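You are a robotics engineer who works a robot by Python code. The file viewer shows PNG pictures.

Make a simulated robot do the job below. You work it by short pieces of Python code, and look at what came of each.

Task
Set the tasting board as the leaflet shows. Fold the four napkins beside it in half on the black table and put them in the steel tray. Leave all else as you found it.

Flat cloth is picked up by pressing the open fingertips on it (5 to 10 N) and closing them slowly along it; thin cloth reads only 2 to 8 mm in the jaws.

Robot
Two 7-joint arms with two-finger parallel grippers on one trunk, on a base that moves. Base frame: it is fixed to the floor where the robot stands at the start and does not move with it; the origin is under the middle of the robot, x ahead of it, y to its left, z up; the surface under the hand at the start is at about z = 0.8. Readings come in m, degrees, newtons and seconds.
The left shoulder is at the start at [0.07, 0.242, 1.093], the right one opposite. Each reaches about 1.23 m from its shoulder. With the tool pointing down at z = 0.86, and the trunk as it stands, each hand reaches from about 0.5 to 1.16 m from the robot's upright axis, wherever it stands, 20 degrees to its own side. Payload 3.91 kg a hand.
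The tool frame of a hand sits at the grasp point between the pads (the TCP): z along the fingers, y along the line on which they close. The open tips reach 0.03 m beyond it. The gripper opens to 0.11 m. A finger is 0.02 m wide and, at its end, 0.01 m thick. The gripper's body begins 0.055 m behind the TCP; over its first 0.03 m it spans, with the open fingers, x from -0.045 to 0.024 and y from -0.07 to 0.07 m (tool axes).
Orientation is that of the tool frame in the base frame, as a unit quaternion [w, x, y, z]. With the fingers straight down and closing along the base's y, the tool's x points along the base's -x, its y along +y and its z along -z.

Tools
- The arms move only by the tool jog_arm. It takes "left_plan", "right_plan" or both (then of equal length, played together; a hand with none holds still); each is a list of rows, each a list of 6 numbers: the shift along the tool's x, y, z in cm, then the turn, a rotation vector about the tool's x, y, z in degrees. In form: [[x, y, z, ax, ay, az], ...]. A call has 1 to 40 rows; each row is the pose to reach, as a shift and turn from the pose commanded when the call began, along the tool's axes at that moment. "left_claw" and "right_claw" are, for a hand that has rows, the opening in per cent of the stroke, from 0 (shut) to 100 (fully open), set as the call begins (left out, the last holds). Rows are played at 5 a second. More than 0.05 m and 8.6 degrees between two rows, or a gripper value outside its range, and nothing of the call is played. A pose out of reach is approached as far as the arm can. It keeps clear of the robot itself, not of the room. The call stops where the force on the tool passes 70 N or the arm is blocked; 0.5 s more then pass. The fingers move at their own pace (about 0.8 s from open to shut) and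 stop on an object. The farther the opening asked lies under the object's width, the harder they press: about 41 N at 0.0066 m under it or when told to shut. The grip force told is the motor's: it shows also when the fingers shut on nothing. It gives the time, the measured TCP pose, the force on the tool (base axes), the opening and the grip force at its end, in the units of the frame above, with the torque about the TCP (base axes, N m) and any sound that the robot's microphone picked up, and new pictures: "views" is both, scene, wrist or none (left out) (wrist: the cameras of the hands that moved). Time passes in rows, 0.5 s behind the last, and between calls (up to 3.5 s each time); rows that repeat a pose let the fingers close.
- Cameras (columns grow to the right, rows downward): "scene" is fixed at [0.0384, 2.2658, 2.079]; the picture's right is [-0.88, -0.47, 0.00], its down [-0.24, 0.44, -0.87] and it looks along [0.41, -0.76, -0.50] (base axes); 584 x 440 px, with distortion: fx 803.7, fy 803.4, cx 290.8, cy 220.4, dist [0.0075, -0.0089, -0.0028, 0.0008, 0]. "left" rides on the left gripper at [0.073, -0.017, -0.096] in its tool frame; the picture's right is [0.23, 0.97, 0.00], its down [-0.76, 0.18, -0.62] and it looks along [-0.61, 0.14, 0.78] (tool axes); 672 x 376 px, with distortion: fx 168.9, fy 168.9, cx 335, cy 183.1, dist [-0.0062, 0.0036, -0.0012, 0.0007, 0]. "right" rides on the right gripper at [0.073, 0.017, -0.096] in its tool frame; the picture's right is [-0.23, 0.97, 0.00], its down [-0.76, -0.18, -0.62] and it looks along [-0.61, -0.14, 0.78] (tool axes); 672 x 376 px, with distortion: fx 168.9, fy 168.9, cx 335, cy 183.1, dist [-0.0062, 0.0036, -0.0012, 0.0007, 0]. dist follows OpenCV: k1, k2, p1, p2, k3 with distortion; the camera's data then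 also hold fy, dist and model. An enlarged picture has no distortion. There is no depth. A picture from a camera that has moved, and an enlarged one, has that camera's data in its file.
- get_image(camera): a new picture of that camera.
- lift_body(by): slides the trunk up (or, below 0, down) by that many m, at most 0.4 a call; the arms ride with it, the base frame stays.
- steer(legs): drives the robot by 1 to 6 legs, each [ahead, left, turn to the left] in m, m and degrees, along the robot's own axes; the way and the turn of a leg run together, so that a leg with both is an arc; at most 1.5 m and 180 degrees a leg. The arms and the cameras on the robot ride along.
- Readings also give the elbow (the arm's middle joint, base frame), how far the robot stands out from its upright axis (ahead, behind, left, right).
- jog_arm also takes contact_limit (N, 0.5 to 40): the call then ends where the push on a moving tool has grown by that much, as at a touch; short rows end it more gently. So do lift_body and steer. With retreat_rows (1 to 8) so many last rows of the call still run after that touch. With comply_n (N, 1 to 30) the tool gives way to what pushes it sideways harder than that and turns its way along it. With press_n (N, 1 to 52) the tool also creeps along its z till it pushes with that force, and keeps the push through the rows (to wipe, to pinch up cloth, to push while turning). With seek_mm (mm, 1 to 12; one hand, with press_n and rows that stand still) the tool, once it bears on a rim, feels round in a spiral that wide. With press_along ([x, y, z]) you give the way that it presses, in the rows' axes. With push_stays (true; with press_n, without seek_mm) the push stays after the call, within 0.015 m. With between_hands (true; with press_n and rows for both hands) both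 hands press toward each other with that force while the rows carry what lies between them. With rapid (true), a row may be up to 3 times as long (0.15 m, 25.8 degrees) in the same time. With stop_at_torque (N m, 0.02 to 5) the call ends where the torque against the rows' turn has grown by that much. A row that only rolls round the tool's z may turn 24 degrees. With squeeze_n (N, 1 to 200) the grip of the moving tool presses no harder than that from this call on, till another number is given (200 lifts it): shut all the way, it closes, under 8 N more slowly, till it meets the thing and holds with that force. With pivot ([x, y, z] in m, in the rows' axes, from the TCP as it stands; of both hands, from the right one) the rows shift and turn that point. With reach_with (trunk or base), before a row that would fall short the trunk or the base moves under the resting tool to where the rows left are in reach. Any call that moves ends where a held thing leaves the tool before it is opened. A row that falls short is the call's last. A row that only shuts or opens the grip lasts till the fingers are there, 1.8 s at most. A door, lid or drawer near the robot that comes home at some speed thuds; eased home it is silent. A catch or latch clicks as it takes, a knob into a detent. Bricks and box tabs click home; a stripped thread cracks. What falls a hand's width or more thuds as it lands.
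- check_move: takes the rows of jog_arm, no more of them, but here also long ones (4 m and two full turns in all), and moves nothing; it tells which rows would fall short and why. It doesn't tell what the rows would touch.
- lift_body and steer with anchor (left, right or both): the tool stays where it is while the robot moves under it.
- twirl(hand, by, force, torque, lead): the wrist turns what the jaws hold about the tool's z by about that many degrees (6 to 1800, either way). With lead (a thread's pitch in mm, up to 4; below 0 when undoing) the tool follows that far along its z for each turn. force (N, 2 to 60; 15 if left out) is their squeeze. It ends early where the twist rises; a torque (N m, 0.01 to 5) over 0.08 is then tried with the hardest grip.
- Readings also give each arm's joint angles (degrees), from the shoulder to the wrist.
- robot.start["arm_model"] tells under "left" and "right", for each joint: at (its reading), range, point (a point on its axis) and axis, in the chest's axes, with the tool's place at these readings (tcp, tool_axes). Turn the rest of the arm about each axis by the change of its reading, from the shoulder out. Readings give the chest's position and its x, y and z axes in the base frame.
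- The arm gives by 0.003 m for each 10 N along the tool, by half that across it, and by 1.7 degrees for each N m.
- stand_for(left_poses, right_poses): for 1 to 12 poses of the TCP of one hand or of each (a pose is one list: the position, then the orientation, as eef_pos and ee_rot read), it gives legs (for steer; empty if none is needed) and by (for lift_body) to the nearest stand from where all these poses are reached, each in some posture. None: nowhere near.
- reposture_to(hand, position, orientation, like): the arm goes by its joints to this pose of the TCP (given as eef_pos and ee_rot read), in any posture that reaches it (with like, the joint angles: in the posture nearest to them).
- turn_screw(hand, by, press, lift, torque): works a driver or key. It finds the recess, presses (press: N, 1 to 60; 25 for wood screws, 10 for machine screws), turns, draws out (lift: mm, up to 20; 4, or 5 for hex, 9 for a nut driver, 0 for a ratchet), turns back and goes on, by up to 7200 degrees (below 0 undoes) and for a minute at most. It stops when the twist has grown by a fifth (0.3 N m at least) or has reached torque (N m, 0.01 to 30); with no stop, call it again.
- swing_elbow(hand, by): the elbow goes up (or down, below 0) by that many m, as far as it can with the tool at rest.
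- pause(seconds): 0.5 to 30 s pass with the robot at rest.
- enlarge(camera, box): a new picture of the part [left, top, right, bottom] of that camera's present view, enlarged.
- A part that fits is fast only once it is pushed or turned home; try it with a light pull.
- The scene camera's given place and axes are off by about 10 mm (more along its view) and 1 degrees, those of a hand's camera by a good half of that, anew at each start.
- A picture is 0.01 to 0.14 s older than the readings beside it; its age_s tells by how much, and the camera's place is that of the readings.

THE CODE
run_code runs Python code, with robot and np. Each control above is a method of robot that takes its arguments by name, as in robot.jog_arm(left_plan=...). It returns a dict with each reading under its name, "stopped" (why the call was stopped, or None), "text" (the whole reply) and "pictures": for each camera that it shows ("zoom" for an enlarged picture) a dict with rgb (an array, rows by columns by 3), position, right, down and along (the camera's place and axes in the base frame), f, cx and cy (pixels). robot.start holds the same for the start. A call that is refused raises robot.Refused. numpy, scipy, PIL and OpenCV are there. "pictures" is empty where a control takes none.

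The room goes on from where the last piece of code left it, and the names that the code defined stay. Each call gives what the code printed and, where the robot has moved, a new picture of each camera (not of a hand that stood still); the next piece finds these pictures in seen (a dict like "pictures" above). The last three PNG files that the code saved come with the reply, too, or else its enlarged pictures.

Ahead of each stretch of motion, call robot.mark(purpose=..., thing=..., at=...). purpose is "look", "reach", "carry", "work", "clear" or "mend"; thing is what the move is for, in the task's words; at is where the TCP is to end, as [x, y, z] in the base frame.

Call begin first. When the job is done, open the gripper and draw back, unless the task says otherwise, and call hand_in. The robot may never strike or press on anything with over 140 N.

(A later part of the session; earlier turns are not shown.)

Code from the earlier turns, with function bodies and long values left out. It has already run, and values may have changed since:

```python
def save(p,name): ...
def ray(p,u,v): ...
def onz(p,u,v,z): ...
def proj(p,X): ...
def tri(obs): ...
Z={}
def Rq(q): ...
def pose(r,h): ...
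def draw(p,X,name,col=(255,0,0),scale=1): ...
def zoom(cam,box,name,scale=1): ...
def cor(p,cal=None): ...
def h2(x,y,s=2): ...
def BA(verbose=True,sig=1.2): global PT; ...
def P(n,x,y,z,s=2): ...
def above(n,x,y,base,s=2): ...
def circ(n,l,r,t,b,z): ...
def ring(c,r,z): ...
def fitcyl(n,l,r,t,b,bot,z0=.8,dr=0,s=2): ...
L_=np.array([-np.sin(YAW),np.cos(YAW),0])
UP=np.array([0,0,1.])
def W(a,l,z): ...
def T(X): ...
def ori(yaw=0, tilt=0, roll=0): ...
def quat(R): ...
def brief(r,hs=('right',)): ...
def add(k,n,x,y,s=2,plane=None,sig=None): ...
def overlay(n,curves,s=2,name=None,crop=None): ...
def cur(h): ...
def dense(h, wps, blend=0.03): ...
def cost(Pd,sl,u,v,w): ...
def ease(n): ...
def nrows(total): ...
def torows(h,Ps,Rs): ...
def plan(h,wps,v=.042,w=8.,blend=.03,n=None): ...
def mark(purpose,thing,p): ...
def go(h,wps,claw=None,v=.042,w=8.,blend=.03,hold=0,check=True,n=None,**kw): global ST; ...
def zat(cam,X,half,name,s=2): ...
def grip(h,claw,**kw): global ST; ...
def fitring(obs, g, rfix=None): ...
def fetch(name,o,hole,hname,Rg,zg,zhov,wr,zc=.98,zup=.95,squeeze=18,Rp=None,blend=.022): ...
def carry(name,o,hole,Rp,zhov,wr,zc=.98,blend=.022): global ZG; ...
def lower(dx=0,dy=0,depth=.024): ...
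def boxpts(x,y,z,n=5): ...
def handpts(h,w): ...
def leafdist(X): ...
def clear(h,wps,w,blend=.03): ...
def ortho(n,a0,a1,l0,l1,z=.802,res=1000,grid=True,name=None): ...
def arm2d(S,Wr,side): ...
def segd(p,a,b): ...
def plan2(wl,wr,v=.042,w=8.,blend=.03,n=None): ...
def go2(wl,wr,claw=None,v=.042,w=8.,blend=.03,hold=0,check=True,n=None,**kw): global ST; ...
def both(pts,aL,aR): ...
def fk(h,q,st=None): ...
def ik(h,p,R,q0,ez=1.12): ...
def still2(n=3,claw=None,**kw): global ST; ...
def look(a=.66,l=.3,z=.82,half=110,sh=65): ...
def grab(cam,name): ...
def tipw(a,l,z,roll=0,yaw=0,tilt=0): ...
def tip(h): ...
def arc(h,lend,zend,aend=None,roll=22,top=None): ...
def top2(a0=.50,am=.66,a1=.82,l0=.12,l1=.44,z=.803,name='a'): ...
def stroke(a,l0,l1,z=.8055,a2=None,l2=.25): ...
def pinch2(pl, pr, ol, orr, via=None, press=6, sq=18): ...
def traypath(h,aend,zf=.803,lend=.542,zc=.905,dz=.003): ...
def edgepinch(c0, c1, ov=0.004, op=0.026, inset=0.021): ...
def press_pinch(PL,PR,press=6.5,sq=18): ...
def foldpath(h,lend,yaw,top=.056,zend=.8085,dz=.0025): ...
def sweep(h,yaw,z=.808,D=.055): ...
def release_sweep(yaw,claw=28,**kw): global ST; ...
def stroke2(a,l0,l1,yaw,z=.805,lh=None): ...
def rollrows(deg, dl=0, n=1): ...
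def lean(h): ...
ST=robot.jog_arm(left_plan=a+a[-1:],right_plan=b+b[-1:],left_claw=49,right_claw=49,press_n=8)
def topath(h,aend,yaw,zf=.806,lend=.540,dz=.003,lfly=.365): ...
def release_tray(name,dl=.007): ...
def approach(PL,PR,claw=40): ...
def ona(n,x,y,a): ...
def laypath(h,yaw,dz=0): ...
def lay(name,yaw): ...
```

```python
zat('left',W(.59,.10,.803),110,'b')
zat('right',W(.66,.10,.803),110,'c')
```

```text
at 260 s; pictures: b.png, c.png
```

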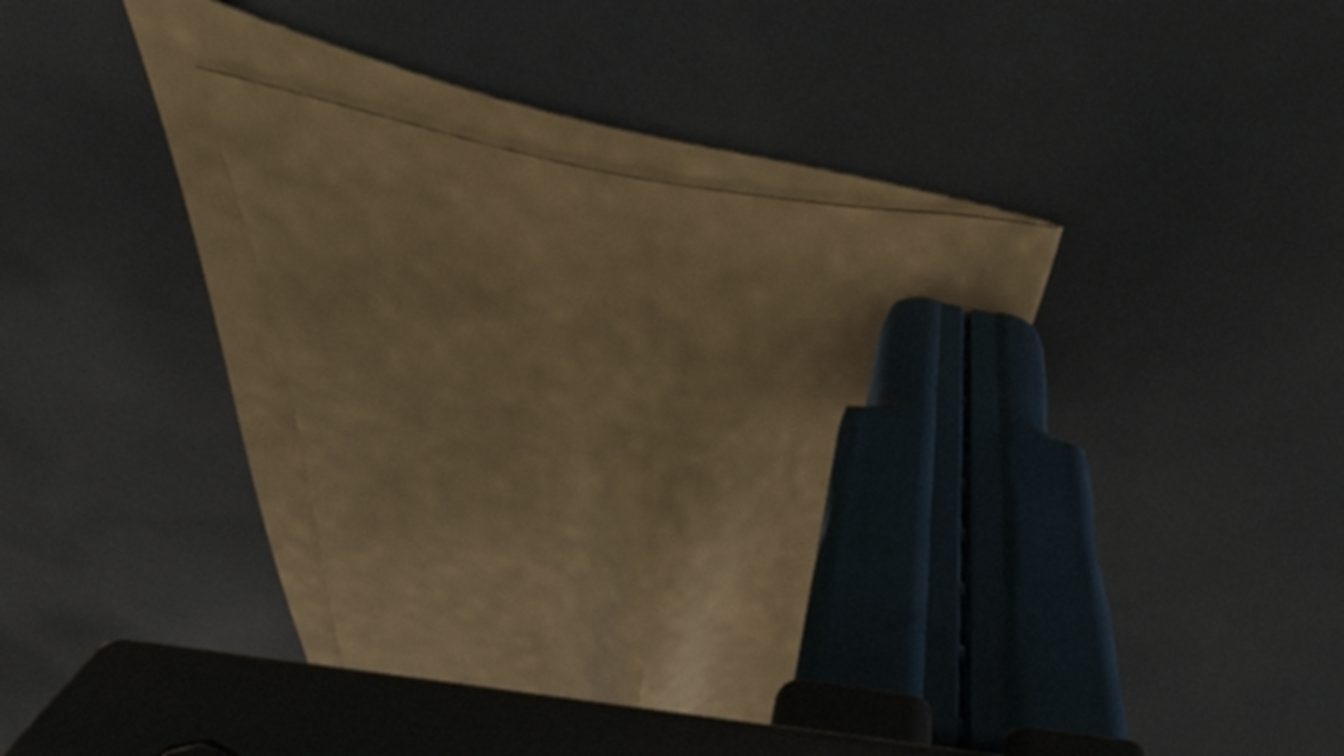

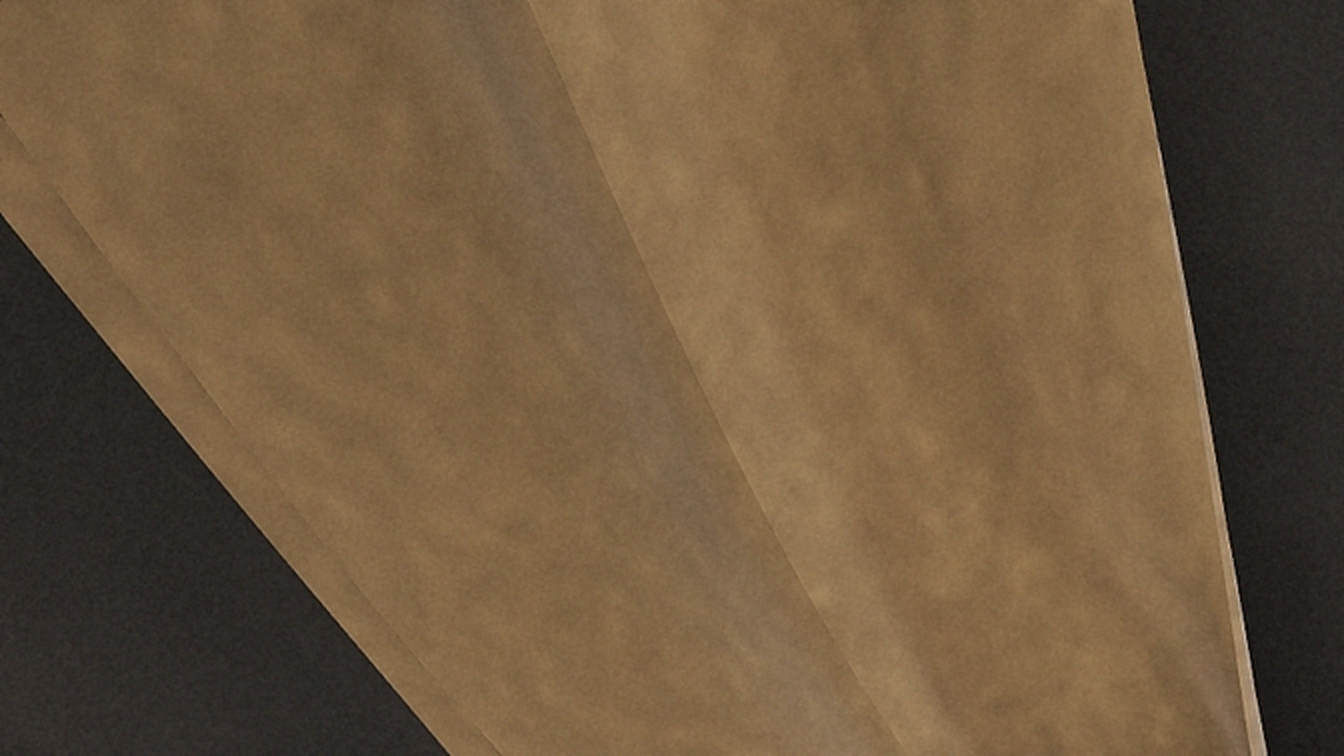

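```python
mark('mend','tan napkin',(.589,.137,.831))
go('left',[tipw(.584,.1386,.814,yaw=-5),tipw(.589,.137,.816,yaw=-5),tipw(.589,.137,.806,yaw=-5)],claw=.037/.0011,n=5,blend=.004,check=False,hold=4,press_n=None) if False else None
go('left',[tipw(.584,.1386,.815,yaw=-5),tipw(.589,.137,.816,yaw=-5),tipw(.589,.137,.808,yaw=-5)],claw=.037/.0011,n=4,blend=.004,check=False)
ST=robot.jog_arm(left_plan=[[0]*6]*4,press_n=7.5); brief(ST,('left','right'))
ST=robot.jog_arm(left_plan=[[0]*6]*5,left_claw=0,press_n=7.5,squeeze_n=18); brief(ST,('left','right'))
top2(a0=.52,am=.67,a1=.82,l0=-.04,l1=.22,z=.803)
```

```text
stopped None | t 261.5
left T [0.5889 0.1379 0.835 ] F [ 0.5  0.1 -0.4] tq [0.   0.04 0.02] w 0.037 gf 0.1 q [80.1, 20.5, -91.8, 125.6, 78.8, -91.5, 72.9] elb [0.44 0.61 1.03]
   rows 4 err mm [-0.1  0.9 -3. ] deg [0.34 0.01 0.2 ]
stopped None | t 262.5
left T [0.5884 0.1377 0.8316] F [0.8 0.9 8. ] tq [-0.1   0.15  0.01] w 0.0368 gf 0.0 q [79.8, 20.6, -92.0, 125.5, 78.4, -91.2, 72.8] elb [0.44 0.61 1.02]
right T [0.7608 0.1211 0.8314] F [-0.5  2.8  6.7] tq [-0.03  0.05  0.02] w 0.002 gf 21.7 q [80.8, 51.7, -89.9, 121.8, 80.8, -86.6, 102.4] elb [ 0.78 -0.38  1.06]
stopped None | t 265.7
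left T [0.5894 0.1384 0.8316] F [2.6 2.6 6.6] tq [ 0.06  0.02 -0.01] w 0.002 gf 16.8 q [79.8, 20.6, -92.0, 125.6, 77.9, -91.3, 72.9] elb [0.44 0.61 1.02]
right T [0.7609 0.1211 0.8314] F [-1.5  2.6  6.8] tq [-0.03  0.02  0.01] w 0.002 gf 22.8 q [80.8, 51.7, -89.9, 121.8, 80.9, -86.7, 102.4] elb [ 0.78 -0.38  1.06]
at 266 s; pictures: scene, left, a.png
```

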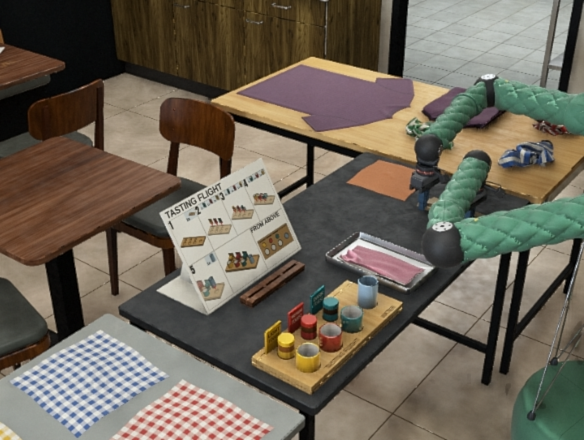

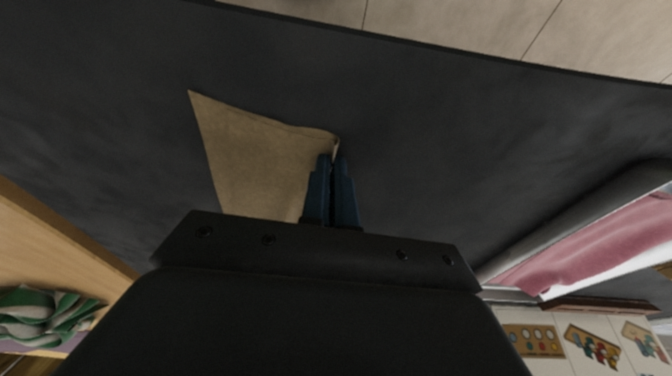

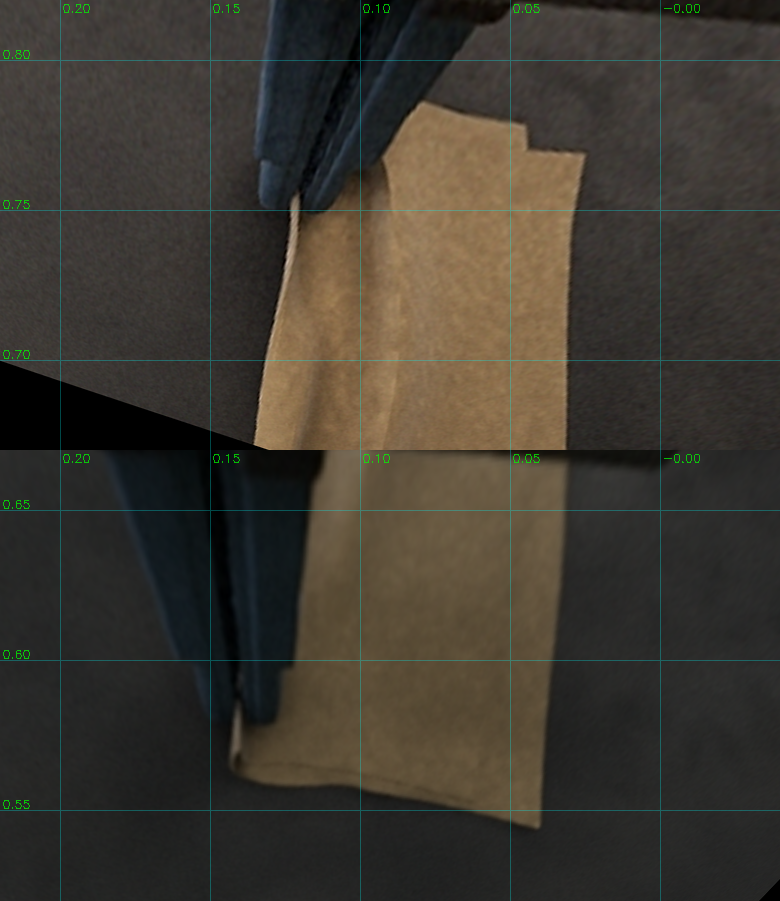

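```python
sep=np.linalg.norm((tip('left')-tip('right'))[:2]); print(sep)
aL=.606
mark('carry','tan napkin',(aL,.53,.86))
go2(topath('left',aL,-5,zf=.811),topath('right',aL+sep-.0005,-5,zf=.811),v=.028,blend=.025)
print(tip('left'),tip('right'))
top2(a0=.52,am=.70,a1=.86,l0=.38,l1=.62,z=.810)
```

```text
0.17213981332245387
stopped None | t 271.1
left T [0.6077 0.5495 0.8576] F [ 0.6 -0.1  0. ] tq [ 0.04  0.04 -0.02] w 0.002 gf 17.2 q [74.3, 57.7, -77.9, 109.9, 99.4, -83.7, 22.6] elb [0.13 0.77 1.04]
right T [0.7806 0.5499 0.8568] F [ 0.  -0.3  0. ] tq [0.07 0.03 0.  ] w 0.002 gf 22.5 q [87.2, -2.1, -93.8, 59.7, 88.8, -104.8, 90.0] elb [0.73 0.11 1.09]
   rows 21 err [array([ 1.7, -0.8, -2.6]), array([ 2.9, -0.3, -3.4])]
[0.6076 0.5393 0.8294] [0.7806 0.5398 0.8286]
at 271 s; pictures: scene, right, left, a.png
```

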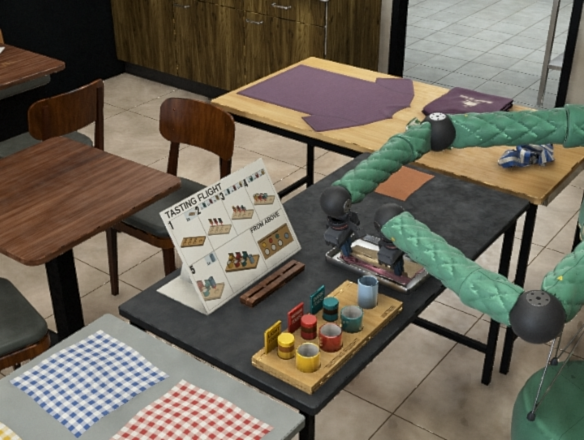

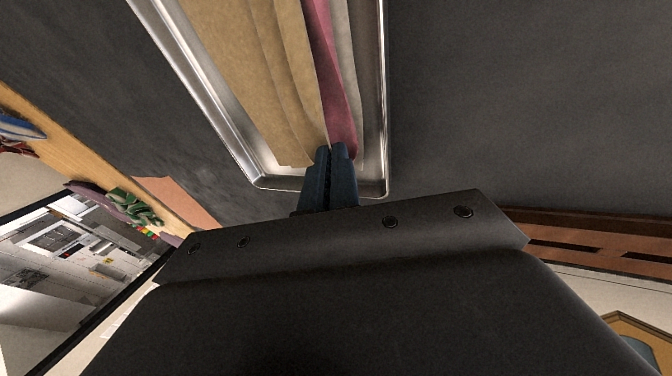

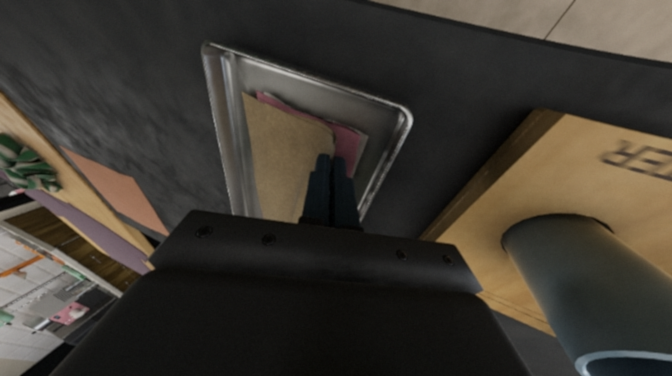

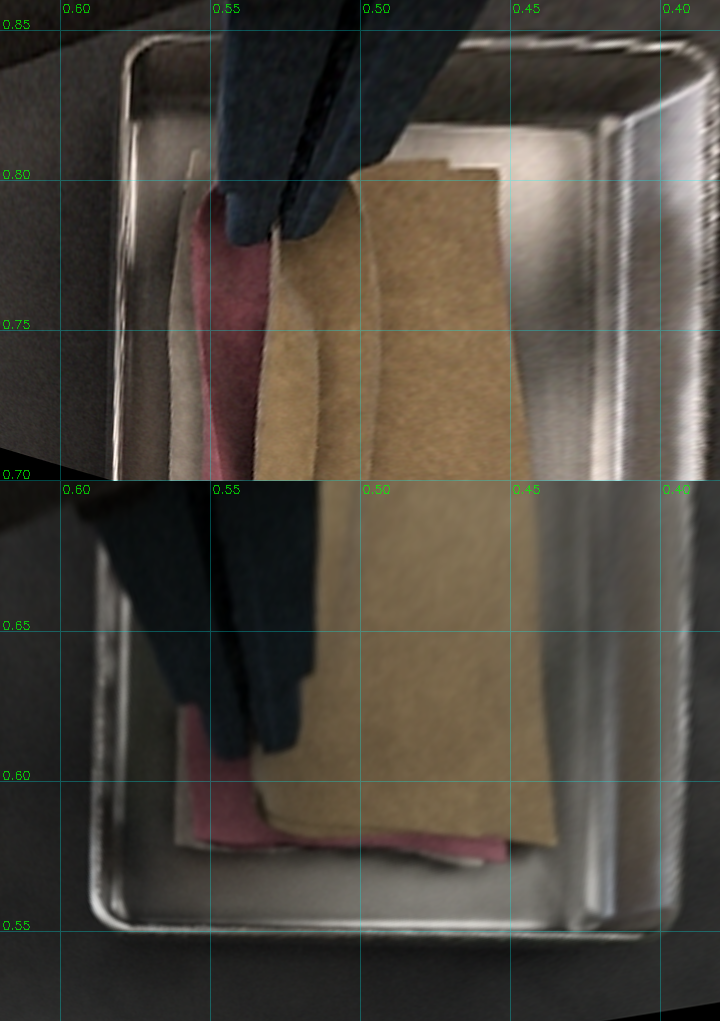

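```python
release_tray('tan napkin',dl=.007)
top2(a0=.52,am=.70,a1=.86,l0=.38,l1=.62,z=.812)
zat('right',W(.76,.50,.812),90,'b')
zat('left',W(.62,.50,.812),90,'c')
```

```text
stopped None | t 272.3
left T [0.6083 0.5569 0.8569] F [ 0.5  0.2 -0.1] tq [ 0.01  0.05 -0.01] w 0.002 gf 17.4 q [74.0, 58.1, -78.0, 109.1, 99.8, -83.1, 22.0] elb [0.13 0.77 1.04]
right T [0.7796 0.5571 0.8563] F [ 0.  -0.3 -0.1] tq [ 0.06  0.   -0.01] w 0.002 gf 22.2 q [87.4, -3.4, -95.0, 57.9, 89.6, -104.6, 88.5] elb [0.72 0.12 1.09]
   rows 1 err [array([-0.3,  0.3, -0.7]), array([ 0.1,  0.1, -0.5])]
stopped None | t 274.4
left T [0.6079 0.5509 0.9057] F [ 0.6 -0.3 -0.2] tq [ 0.05  0.06 -0.01] w 0.026 gf 0.1 q [78.6, 57.0, -77.9, 112.2, 95.3, -89.4, 27.3] elb [0.14 0.77 1.06]
right T [0.7793 0.5513 0.9052] F [ 0.1 -0.2 -0.3] tq [ 0.02  0.01 -0.01] w 0.026 gf 0.0 q [89.0, 1.3, -90.5, 65.7, 88.9, -100.6, 91.7] elb [0.75 0.08 1.11]
   rows 5 err [array([-0.4, -1.7,  1.4]), array([-0.4, -1.6,  0.9])]
at 274 s; pictures: scene, right, left, a.png, b.png, c.png
```

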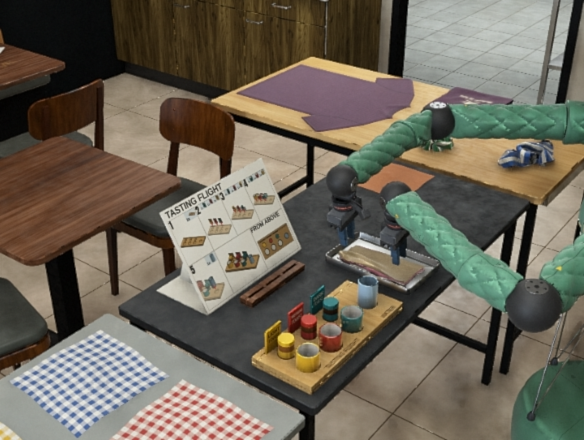

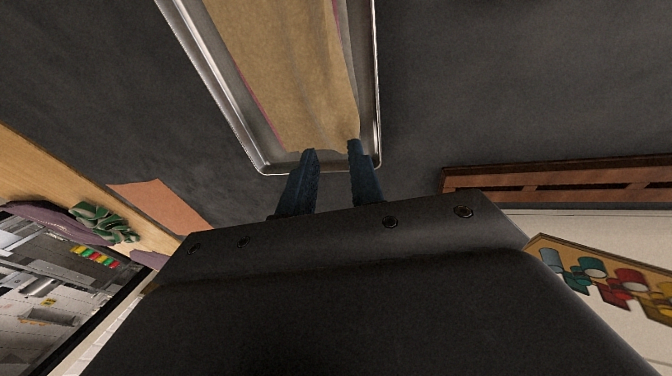

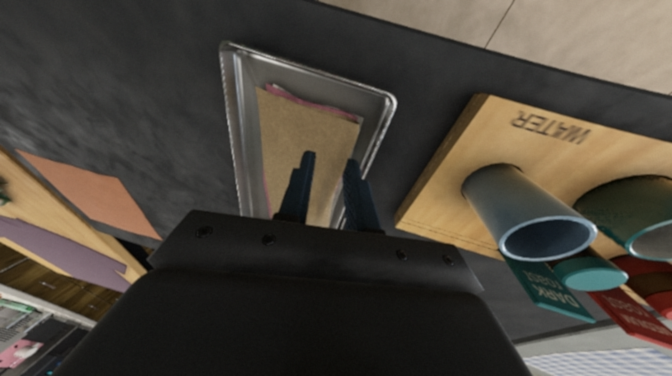

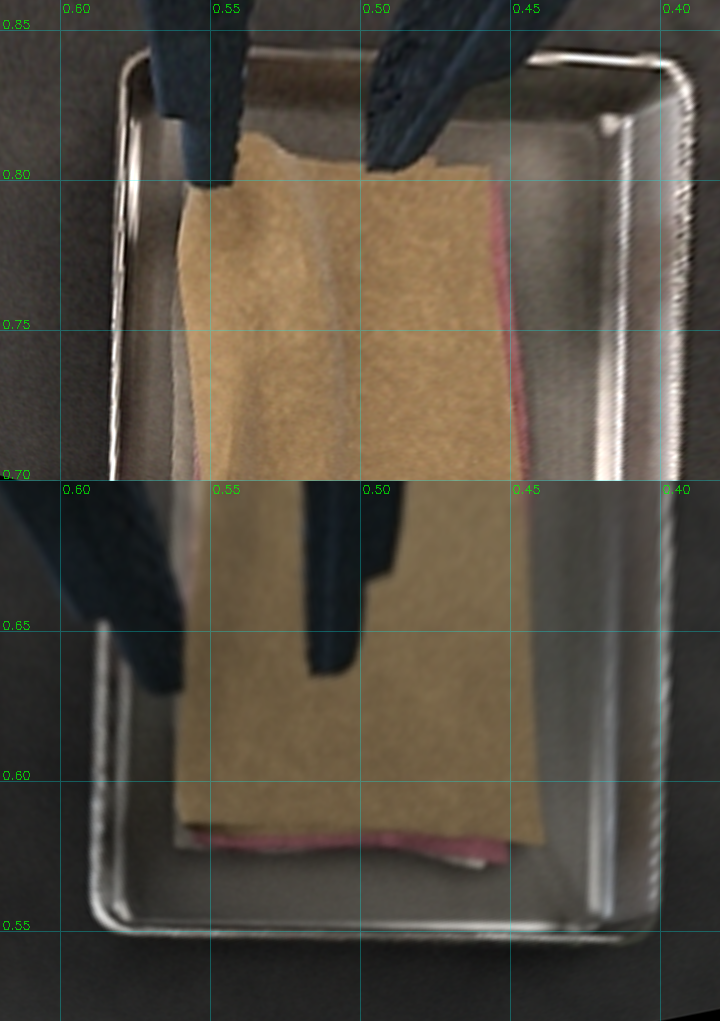

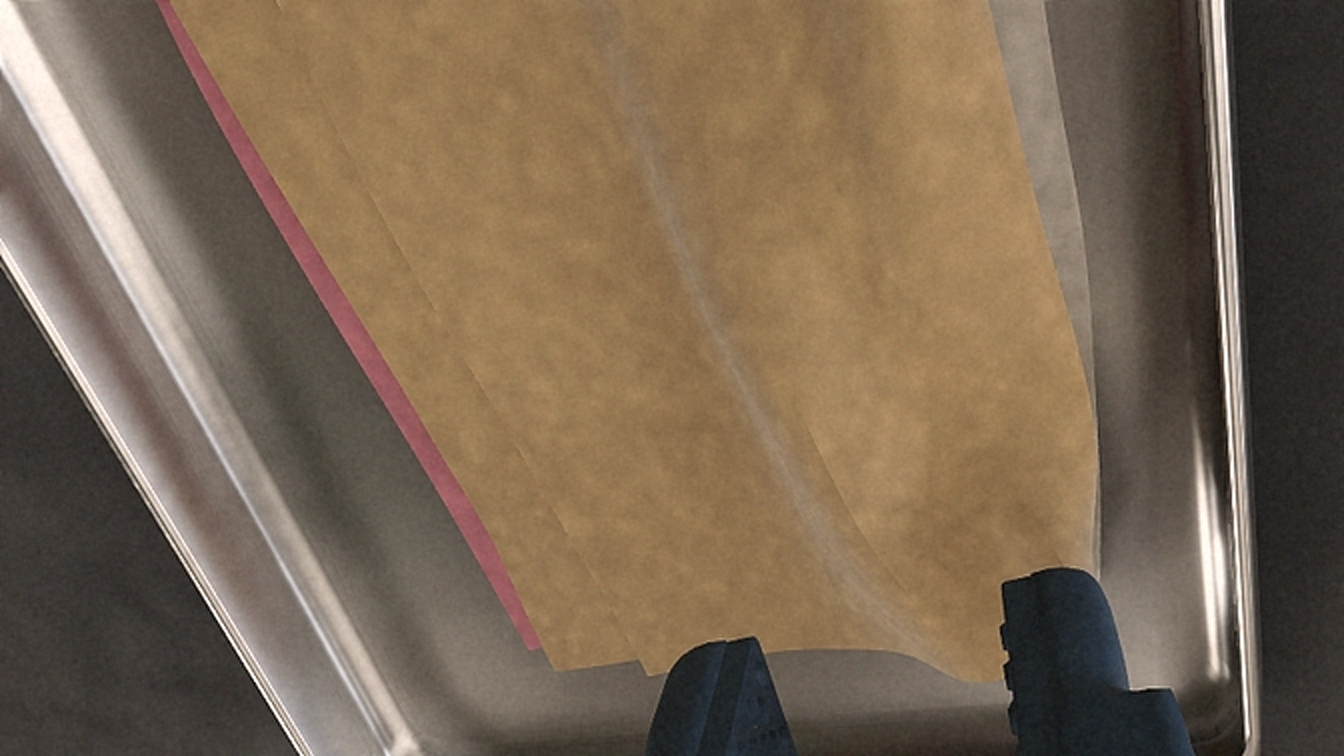

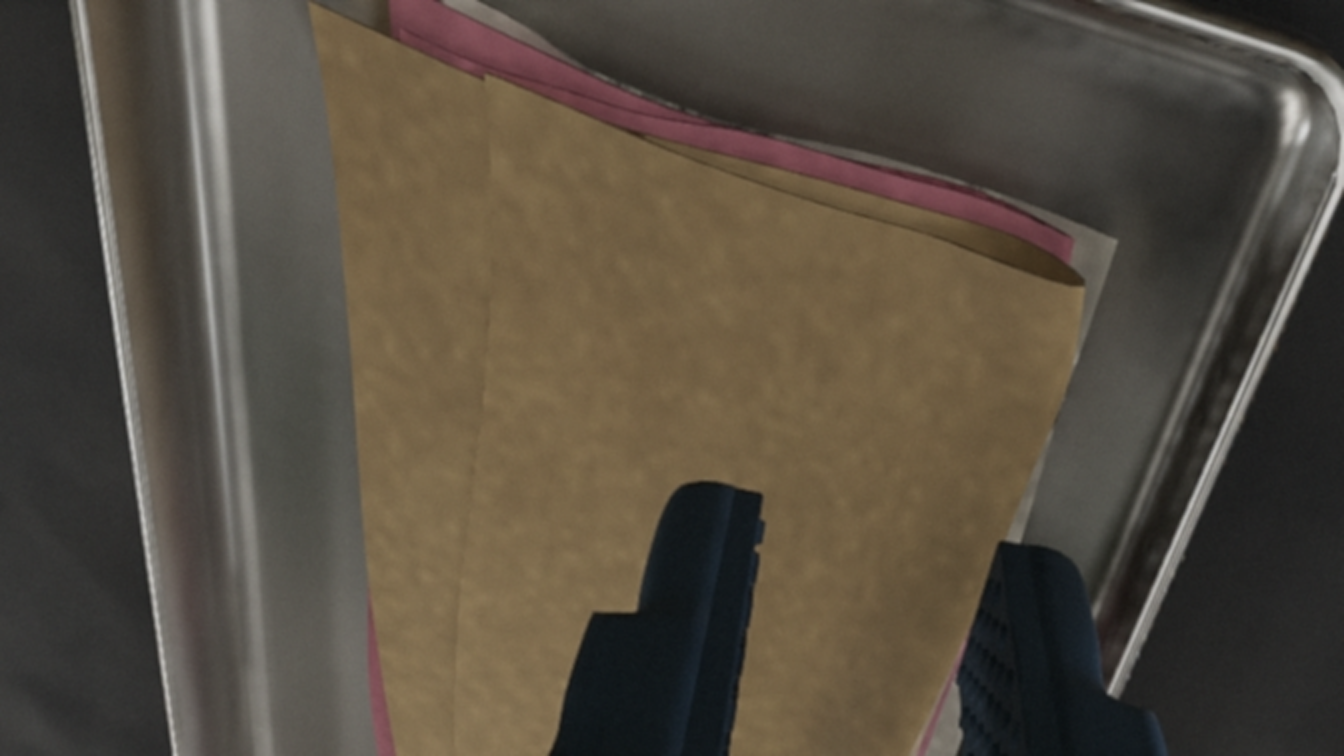

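```python
zat('scene',W(.69,.50,.812),52,'a')
```

```text
at 274 s; pictures: a.png
```

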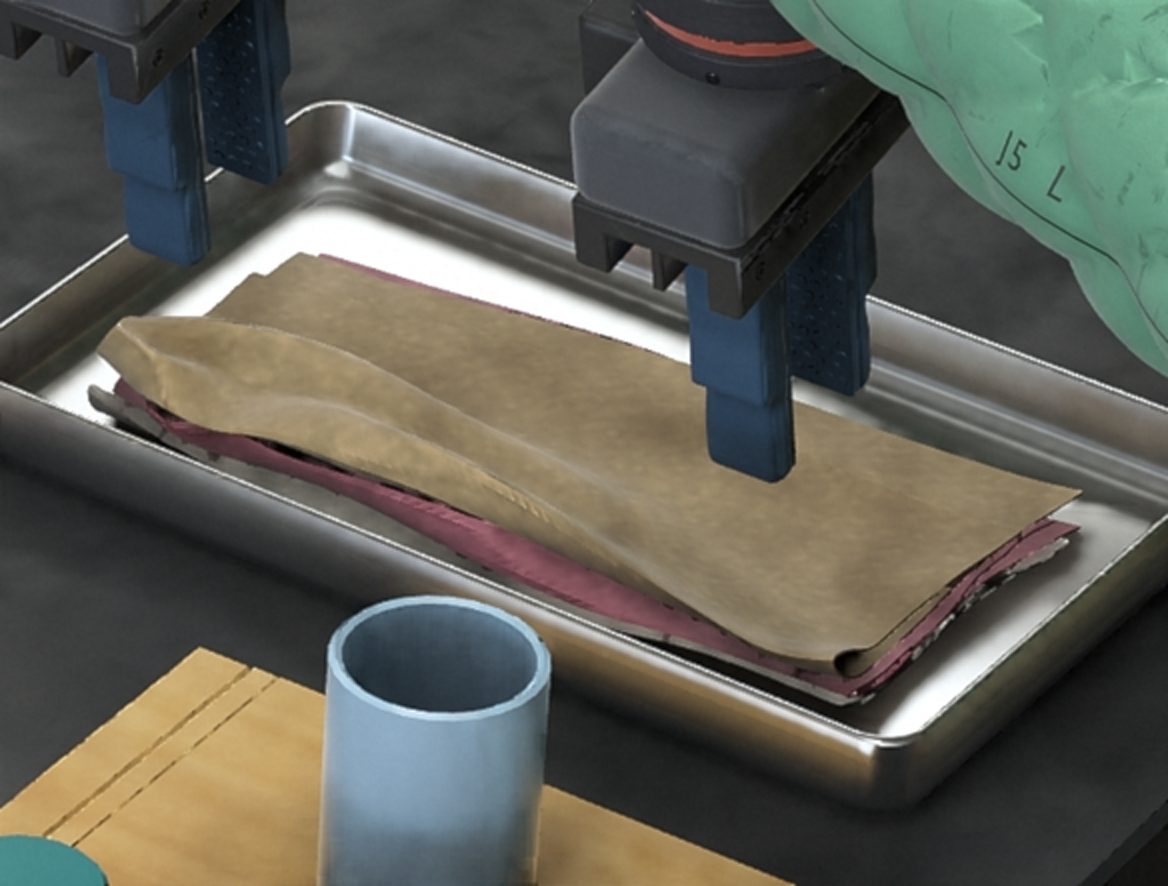

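```python
def t2(*obs):
    X,e=tri([(cor(Z[n]),*h2(x,y,2)) for n,x,y in obs]); return T(X).round(4),np.round(e,4)
print('near bottom',t2(('a',1082,492),('c',310,2)))
print('near fold',t2(('a',836,660),('c',1084,287)))
print('far bottom',t2(('a',300,253),('b',556,670)))
print('far top',t2(('a',252,273),('b',648,676)))
for z in(.812,.816): print('near top',z,P('c',487,76,z),P('c',310,2,z), P('c',456,700,z), P('b',280,0,z),P('b',185,0,z))
print('near pink',t2(('a',1078,527),('c',392,0)))
```

```text
near bottom (array([0.58  , 0.4369, 0.8084]), array([0.0002, 0.0002]))
near fold (array([0.5835, 0.5596, 0.821 ]), array([0.0001, 0.0001]))
far bottom (array([0.8102, 0.4514, 0.8033]), array([0.0004, 0.0004]))
far top (array([0.8124, 0.4717, 0.806 ]), array([0.0006, 0.0006]))
near top 0.812 [0.643  0.3775 0.812 ] [0.6362 0.3508 0.812 ] [0.7603 0.3571 0.812 ] [0.7628 0.3564 0.812 ] [0.7577 0.343  0.812 ]
near top 0.816 [0.6422 0.3796 0.816 ] [0.6356 0.3534 0.816 ] [0.757  0.3595 0.816 ] [0.7634 0.3592 0.816 ] [0.7584 0.346  0.816 ]
near pink (array([0.5764, 0.4472, 0.8045]), array([0.0009, 0.0009]))
at 274 s; pictures: none, as the robot has not moved
```

```python
for z in(.810,): print('near top',z,T(P('c',487,76,z)),T(P('c',310,2,z)), T(P('c',456,700,z)), T(P('b',280,0,z)),T(P('b',185,0,z)))
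print('hump',t2(('a',130,317),('b',975,682)))
```

```text
near top 0.81 [0.5823 0.4655 0.81  ] [0.5794 0.4378 0.81  ] [0.7025 0.4621 0.81  ] [0.7033 0.4614 0.81  ] [0.7001 0.4473 0.81  ]
hump (array([0.8076, 0.5397, 0.8276]), array([0.0002, 0.0002]))
at 274 s; pictures: none, as the robot has not moved
```

```python
mark('mend','tan napkin',(.609,.490,.837))
go2([tipw(.609,.50,.85,-3),tipw(.609,.490,.832,0),tipw(.609,.490,.8105,0)],[tipw(.782,.503,.85,-3),tipw(.783,.495,.832,0),tipw(.783,.495,.8105,0)],claw=0,v=.025,blend=.012)
print(tip('left'),tip('right'))
still2(3,press_n=1.5)
print(tip('left'),tip('right'),ST['left_mean force'],ST['right_mean force'])
top2(a0=.52,am=.70,a1=.86,l0=.38,l1=.62,z=.808)
```

```text
stopped None | t 276.7
left T [0.6097 0.4916 0.84  ] F [ 0.4 -0.2 -0.3] tq [0.04 0.04 0.01] w 0.0 gf 24.1 q [77.8, 51.9, -84.4, 117.7, 80.8, -89.8, 38.1] elb [0.18 0.76 1.04]
right T [0.7821 0.4959 0.8401] F [ 0.1  0.1 -0.2] tq [-0.01  0.02  0.  ] w 0.0 gf 23.2 q [83.8, 12.1, -89.5, 80.4, 83.8, -87.6, 95.6] elb [ 0.79 -0.01  1.06]
   rows 6 err [array([ 0.7,  1.6, -0.5]), array([-0.9,  0.9, -0.4])]
[0.6098 0.4916 0.81  ] [0.782  0.496  0.8101]
stopped None | t 277.8
left T [0.6096 0.491  0.8386] F [ 0.3 -0.3  0.7] tq [0.06 0.03 0.01] w 0.0 gf 23.3 q [77.7, 51.9, -84.4, 117.7, 80.7, -89.7, 38.1] elb [0.18 0.76 1.04]
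right T [0.7824 0.4962 0.8386] F [ 0.  -0.2  1. ] tq [-0.03 -0.01 -0.01] w 0.0 gf 23.5 q [83.7, 12.0, -89.5, 80.2, 83.7, -87.5, 95.6] elb [ 0.79 -0.01  1.06]
[0.6097 0.491  0.8086] [0.7823 0.4964 0.8086] [0.44, -0.28, 0.25] [-0.02, 0.08, 0.28]
at 278 s; pictures: scene, right, left, a.png
```

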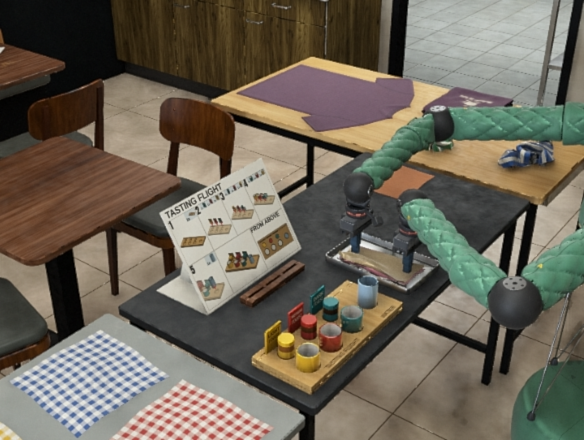

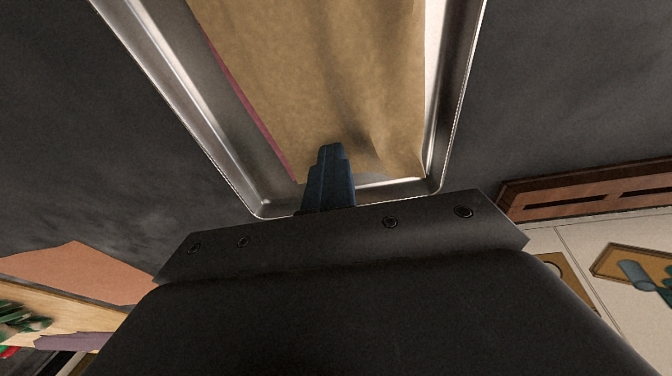

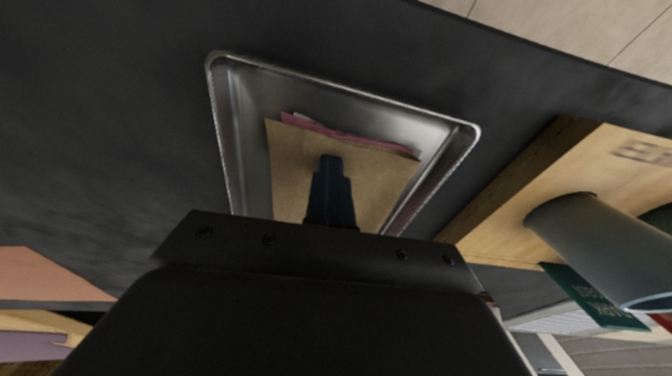

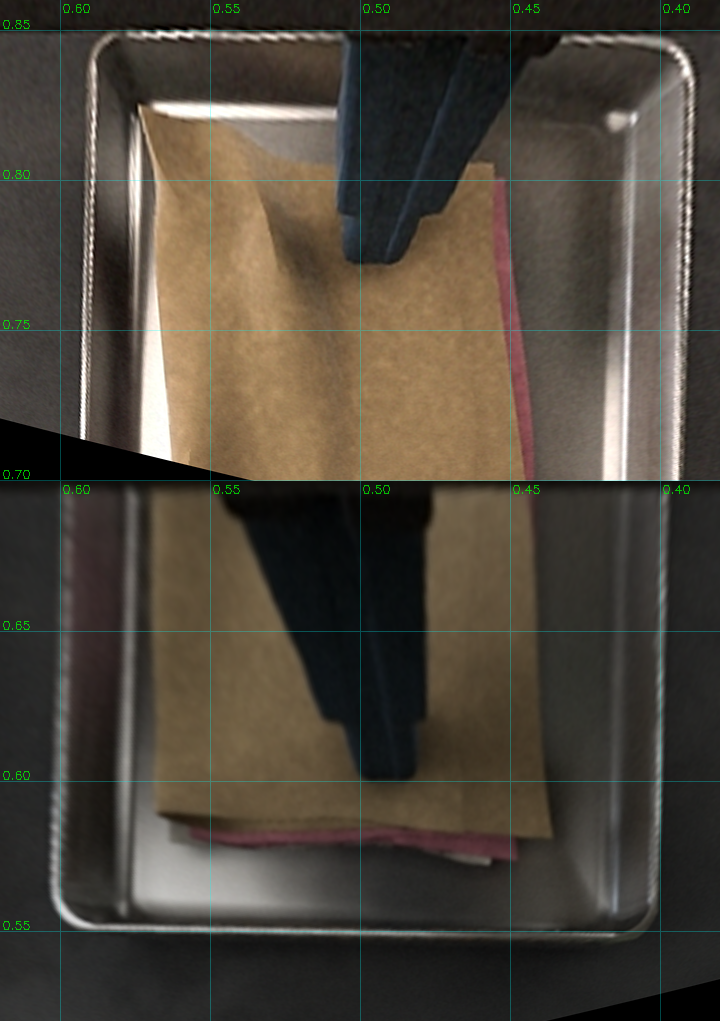

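```python
def slide2(dl,dr,n=3,dz=(0,0)):
    global ST
    rows={}
    for h,d,zz in(('left',dl,dz[0]),('right',dr,dz[1])):
        R=cur(h)[1]; v=R.T@(L_*d+UP*zz)*100
        rows[h+'_plan']=[list(v*(i+1)/n)+[0,0,0] for i in range(n)]
    ST=robot.jog_arm(**rows); brief(ST,('left','right'))
mark('mend','tan napkin',(.609,.466,.8386))
slide2(-.014,-.011)
top2(a0=.52,am=.70,a1=.86,l0=.38,l1=.62,z=.808)
zat('right',W(.77,.48,.808),80,'b')
zat('left',W(.61,.48,.808),90,'c')
```

```text
stopped None | t 278.8
left T [0.6094 0.4775 0.8382] F [0.6 0.4 1.7] tq [0.04 0.06 0.01] w 0.0 gf 23.4 q [77.5, 51.0, -84.4, 118.4, 80.5, -90.0, 39.7] elb [0.19 0.76 1.04]
right T [0.7824 0.4852 0.8384] F [0.2 1.  1.5] tq [-0.06  0.02  0.  ] w 0.0 gf 23.3 q [83.6, 13.2, -89.5, 81.9, 83.5, -87.6, 95.9] elb [ 0.79 -0.02  1.06]
at 279 s; pictures: scene, right, left, a.png, b.png, c.png
```

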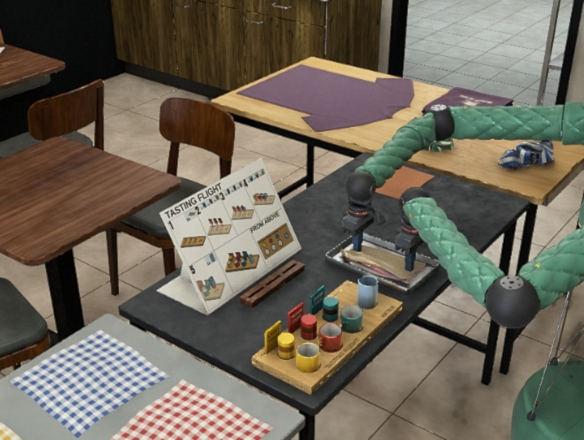

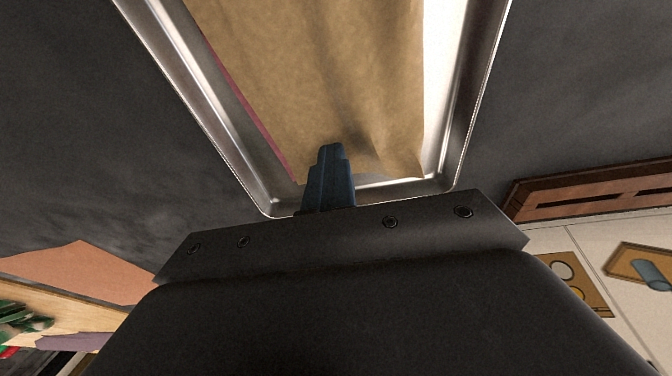

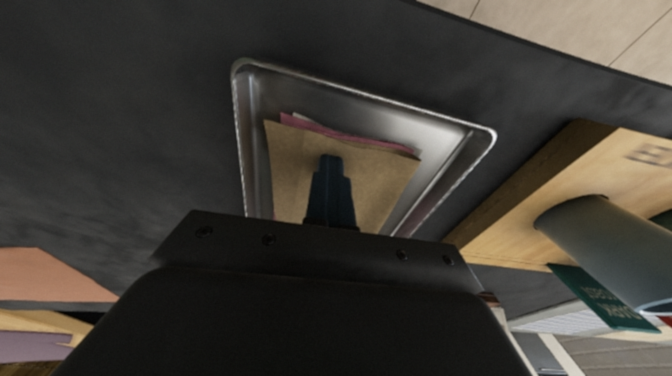

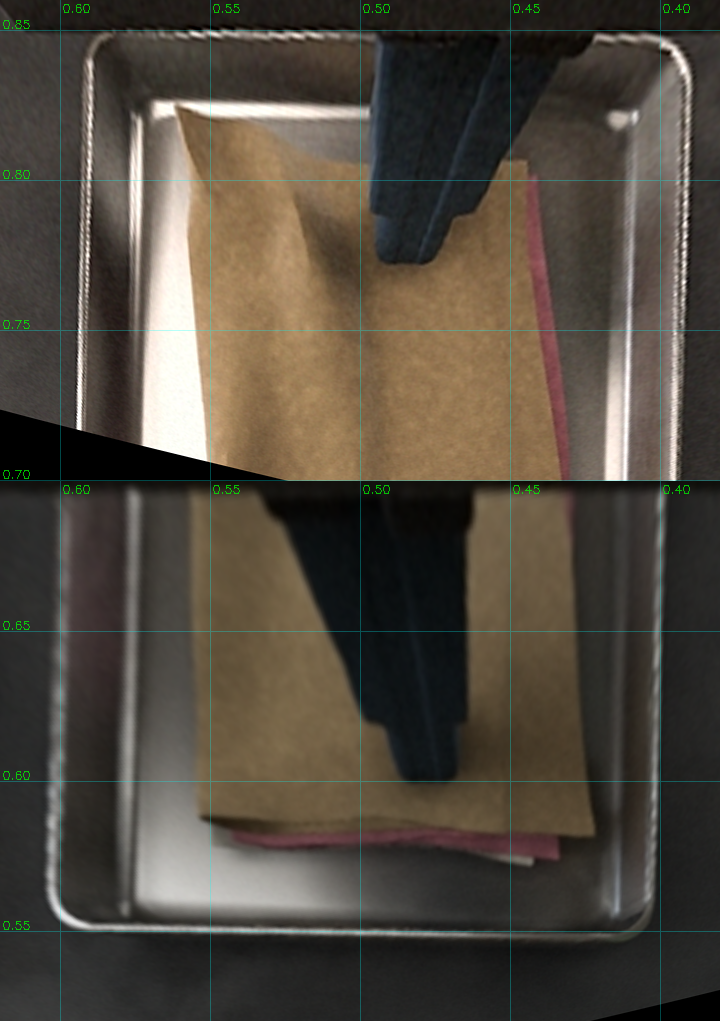

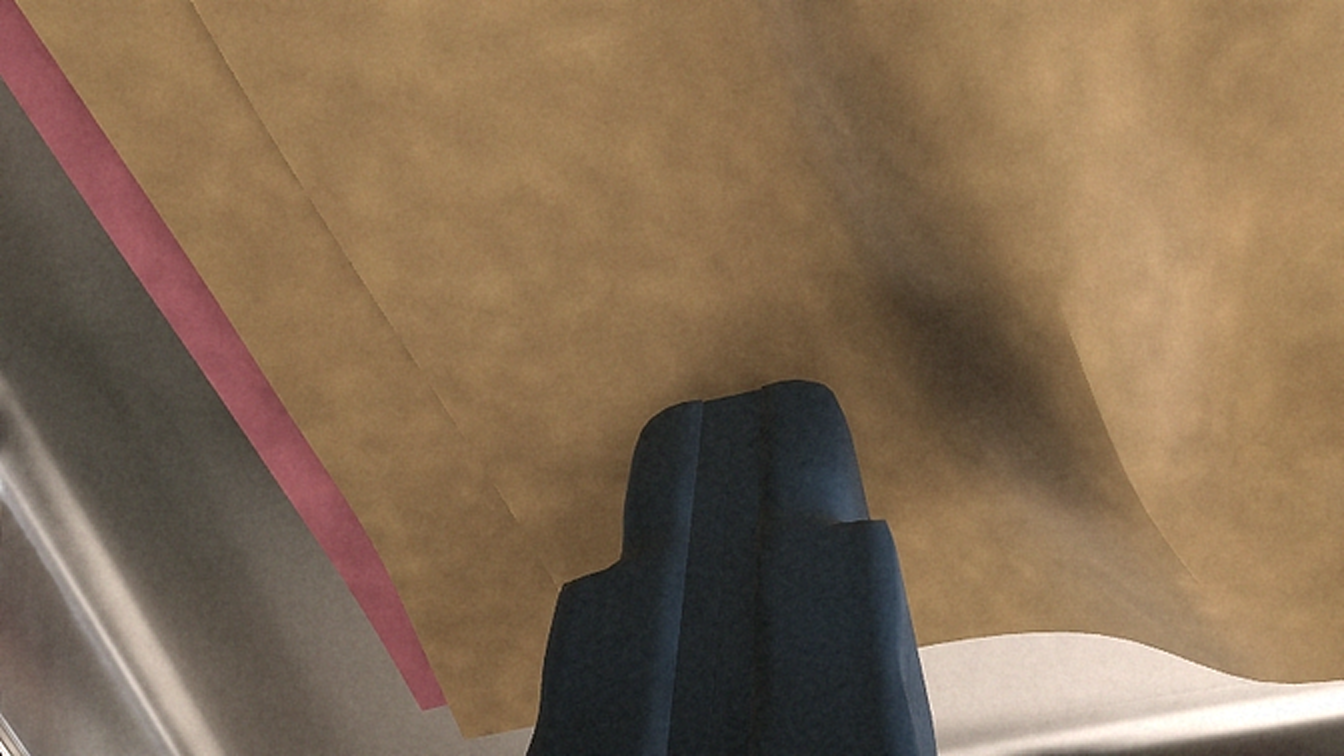

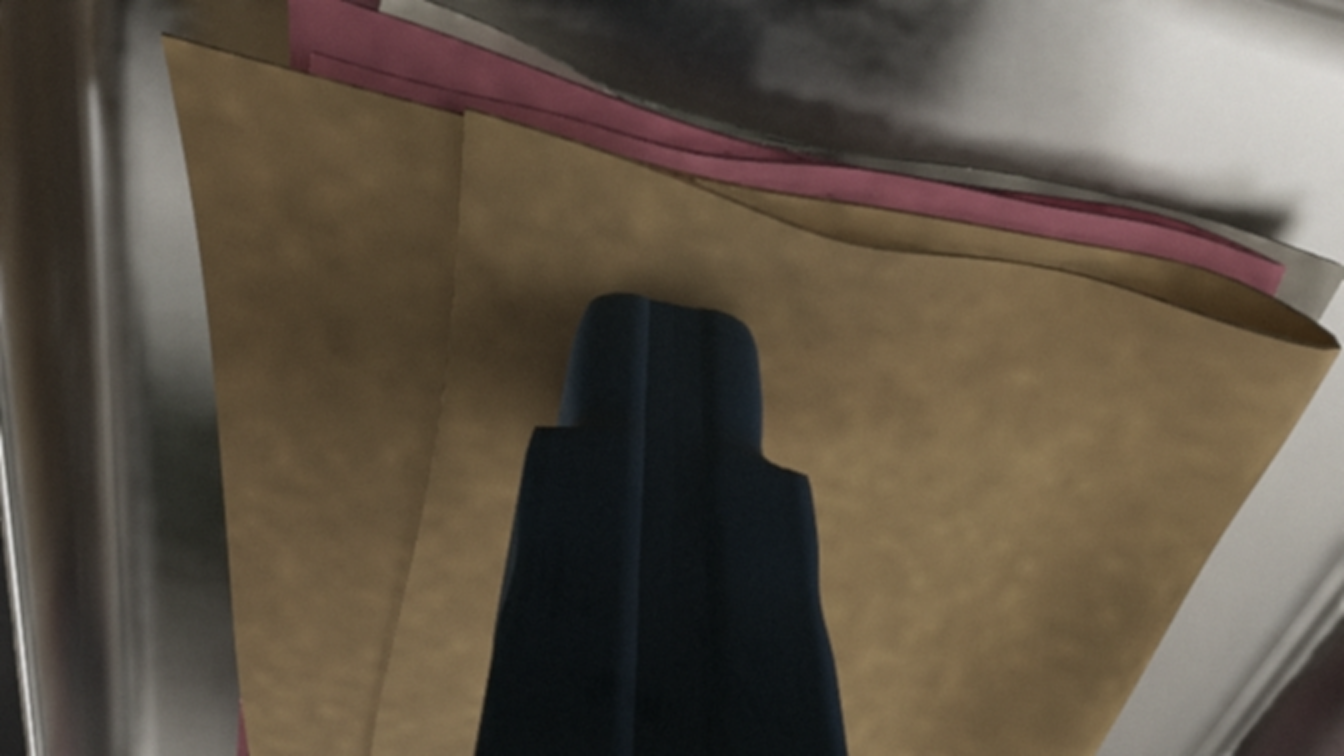

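```python
zat('scene',W(.69,.50,.812),52,'a')
zat('scene',W(.60,.51,.815),22,'d')
zat('scene',W(.78,.52,.815),22,'e')
```

```text
at 279 s; pictures: a.png, d.png, e.png
```

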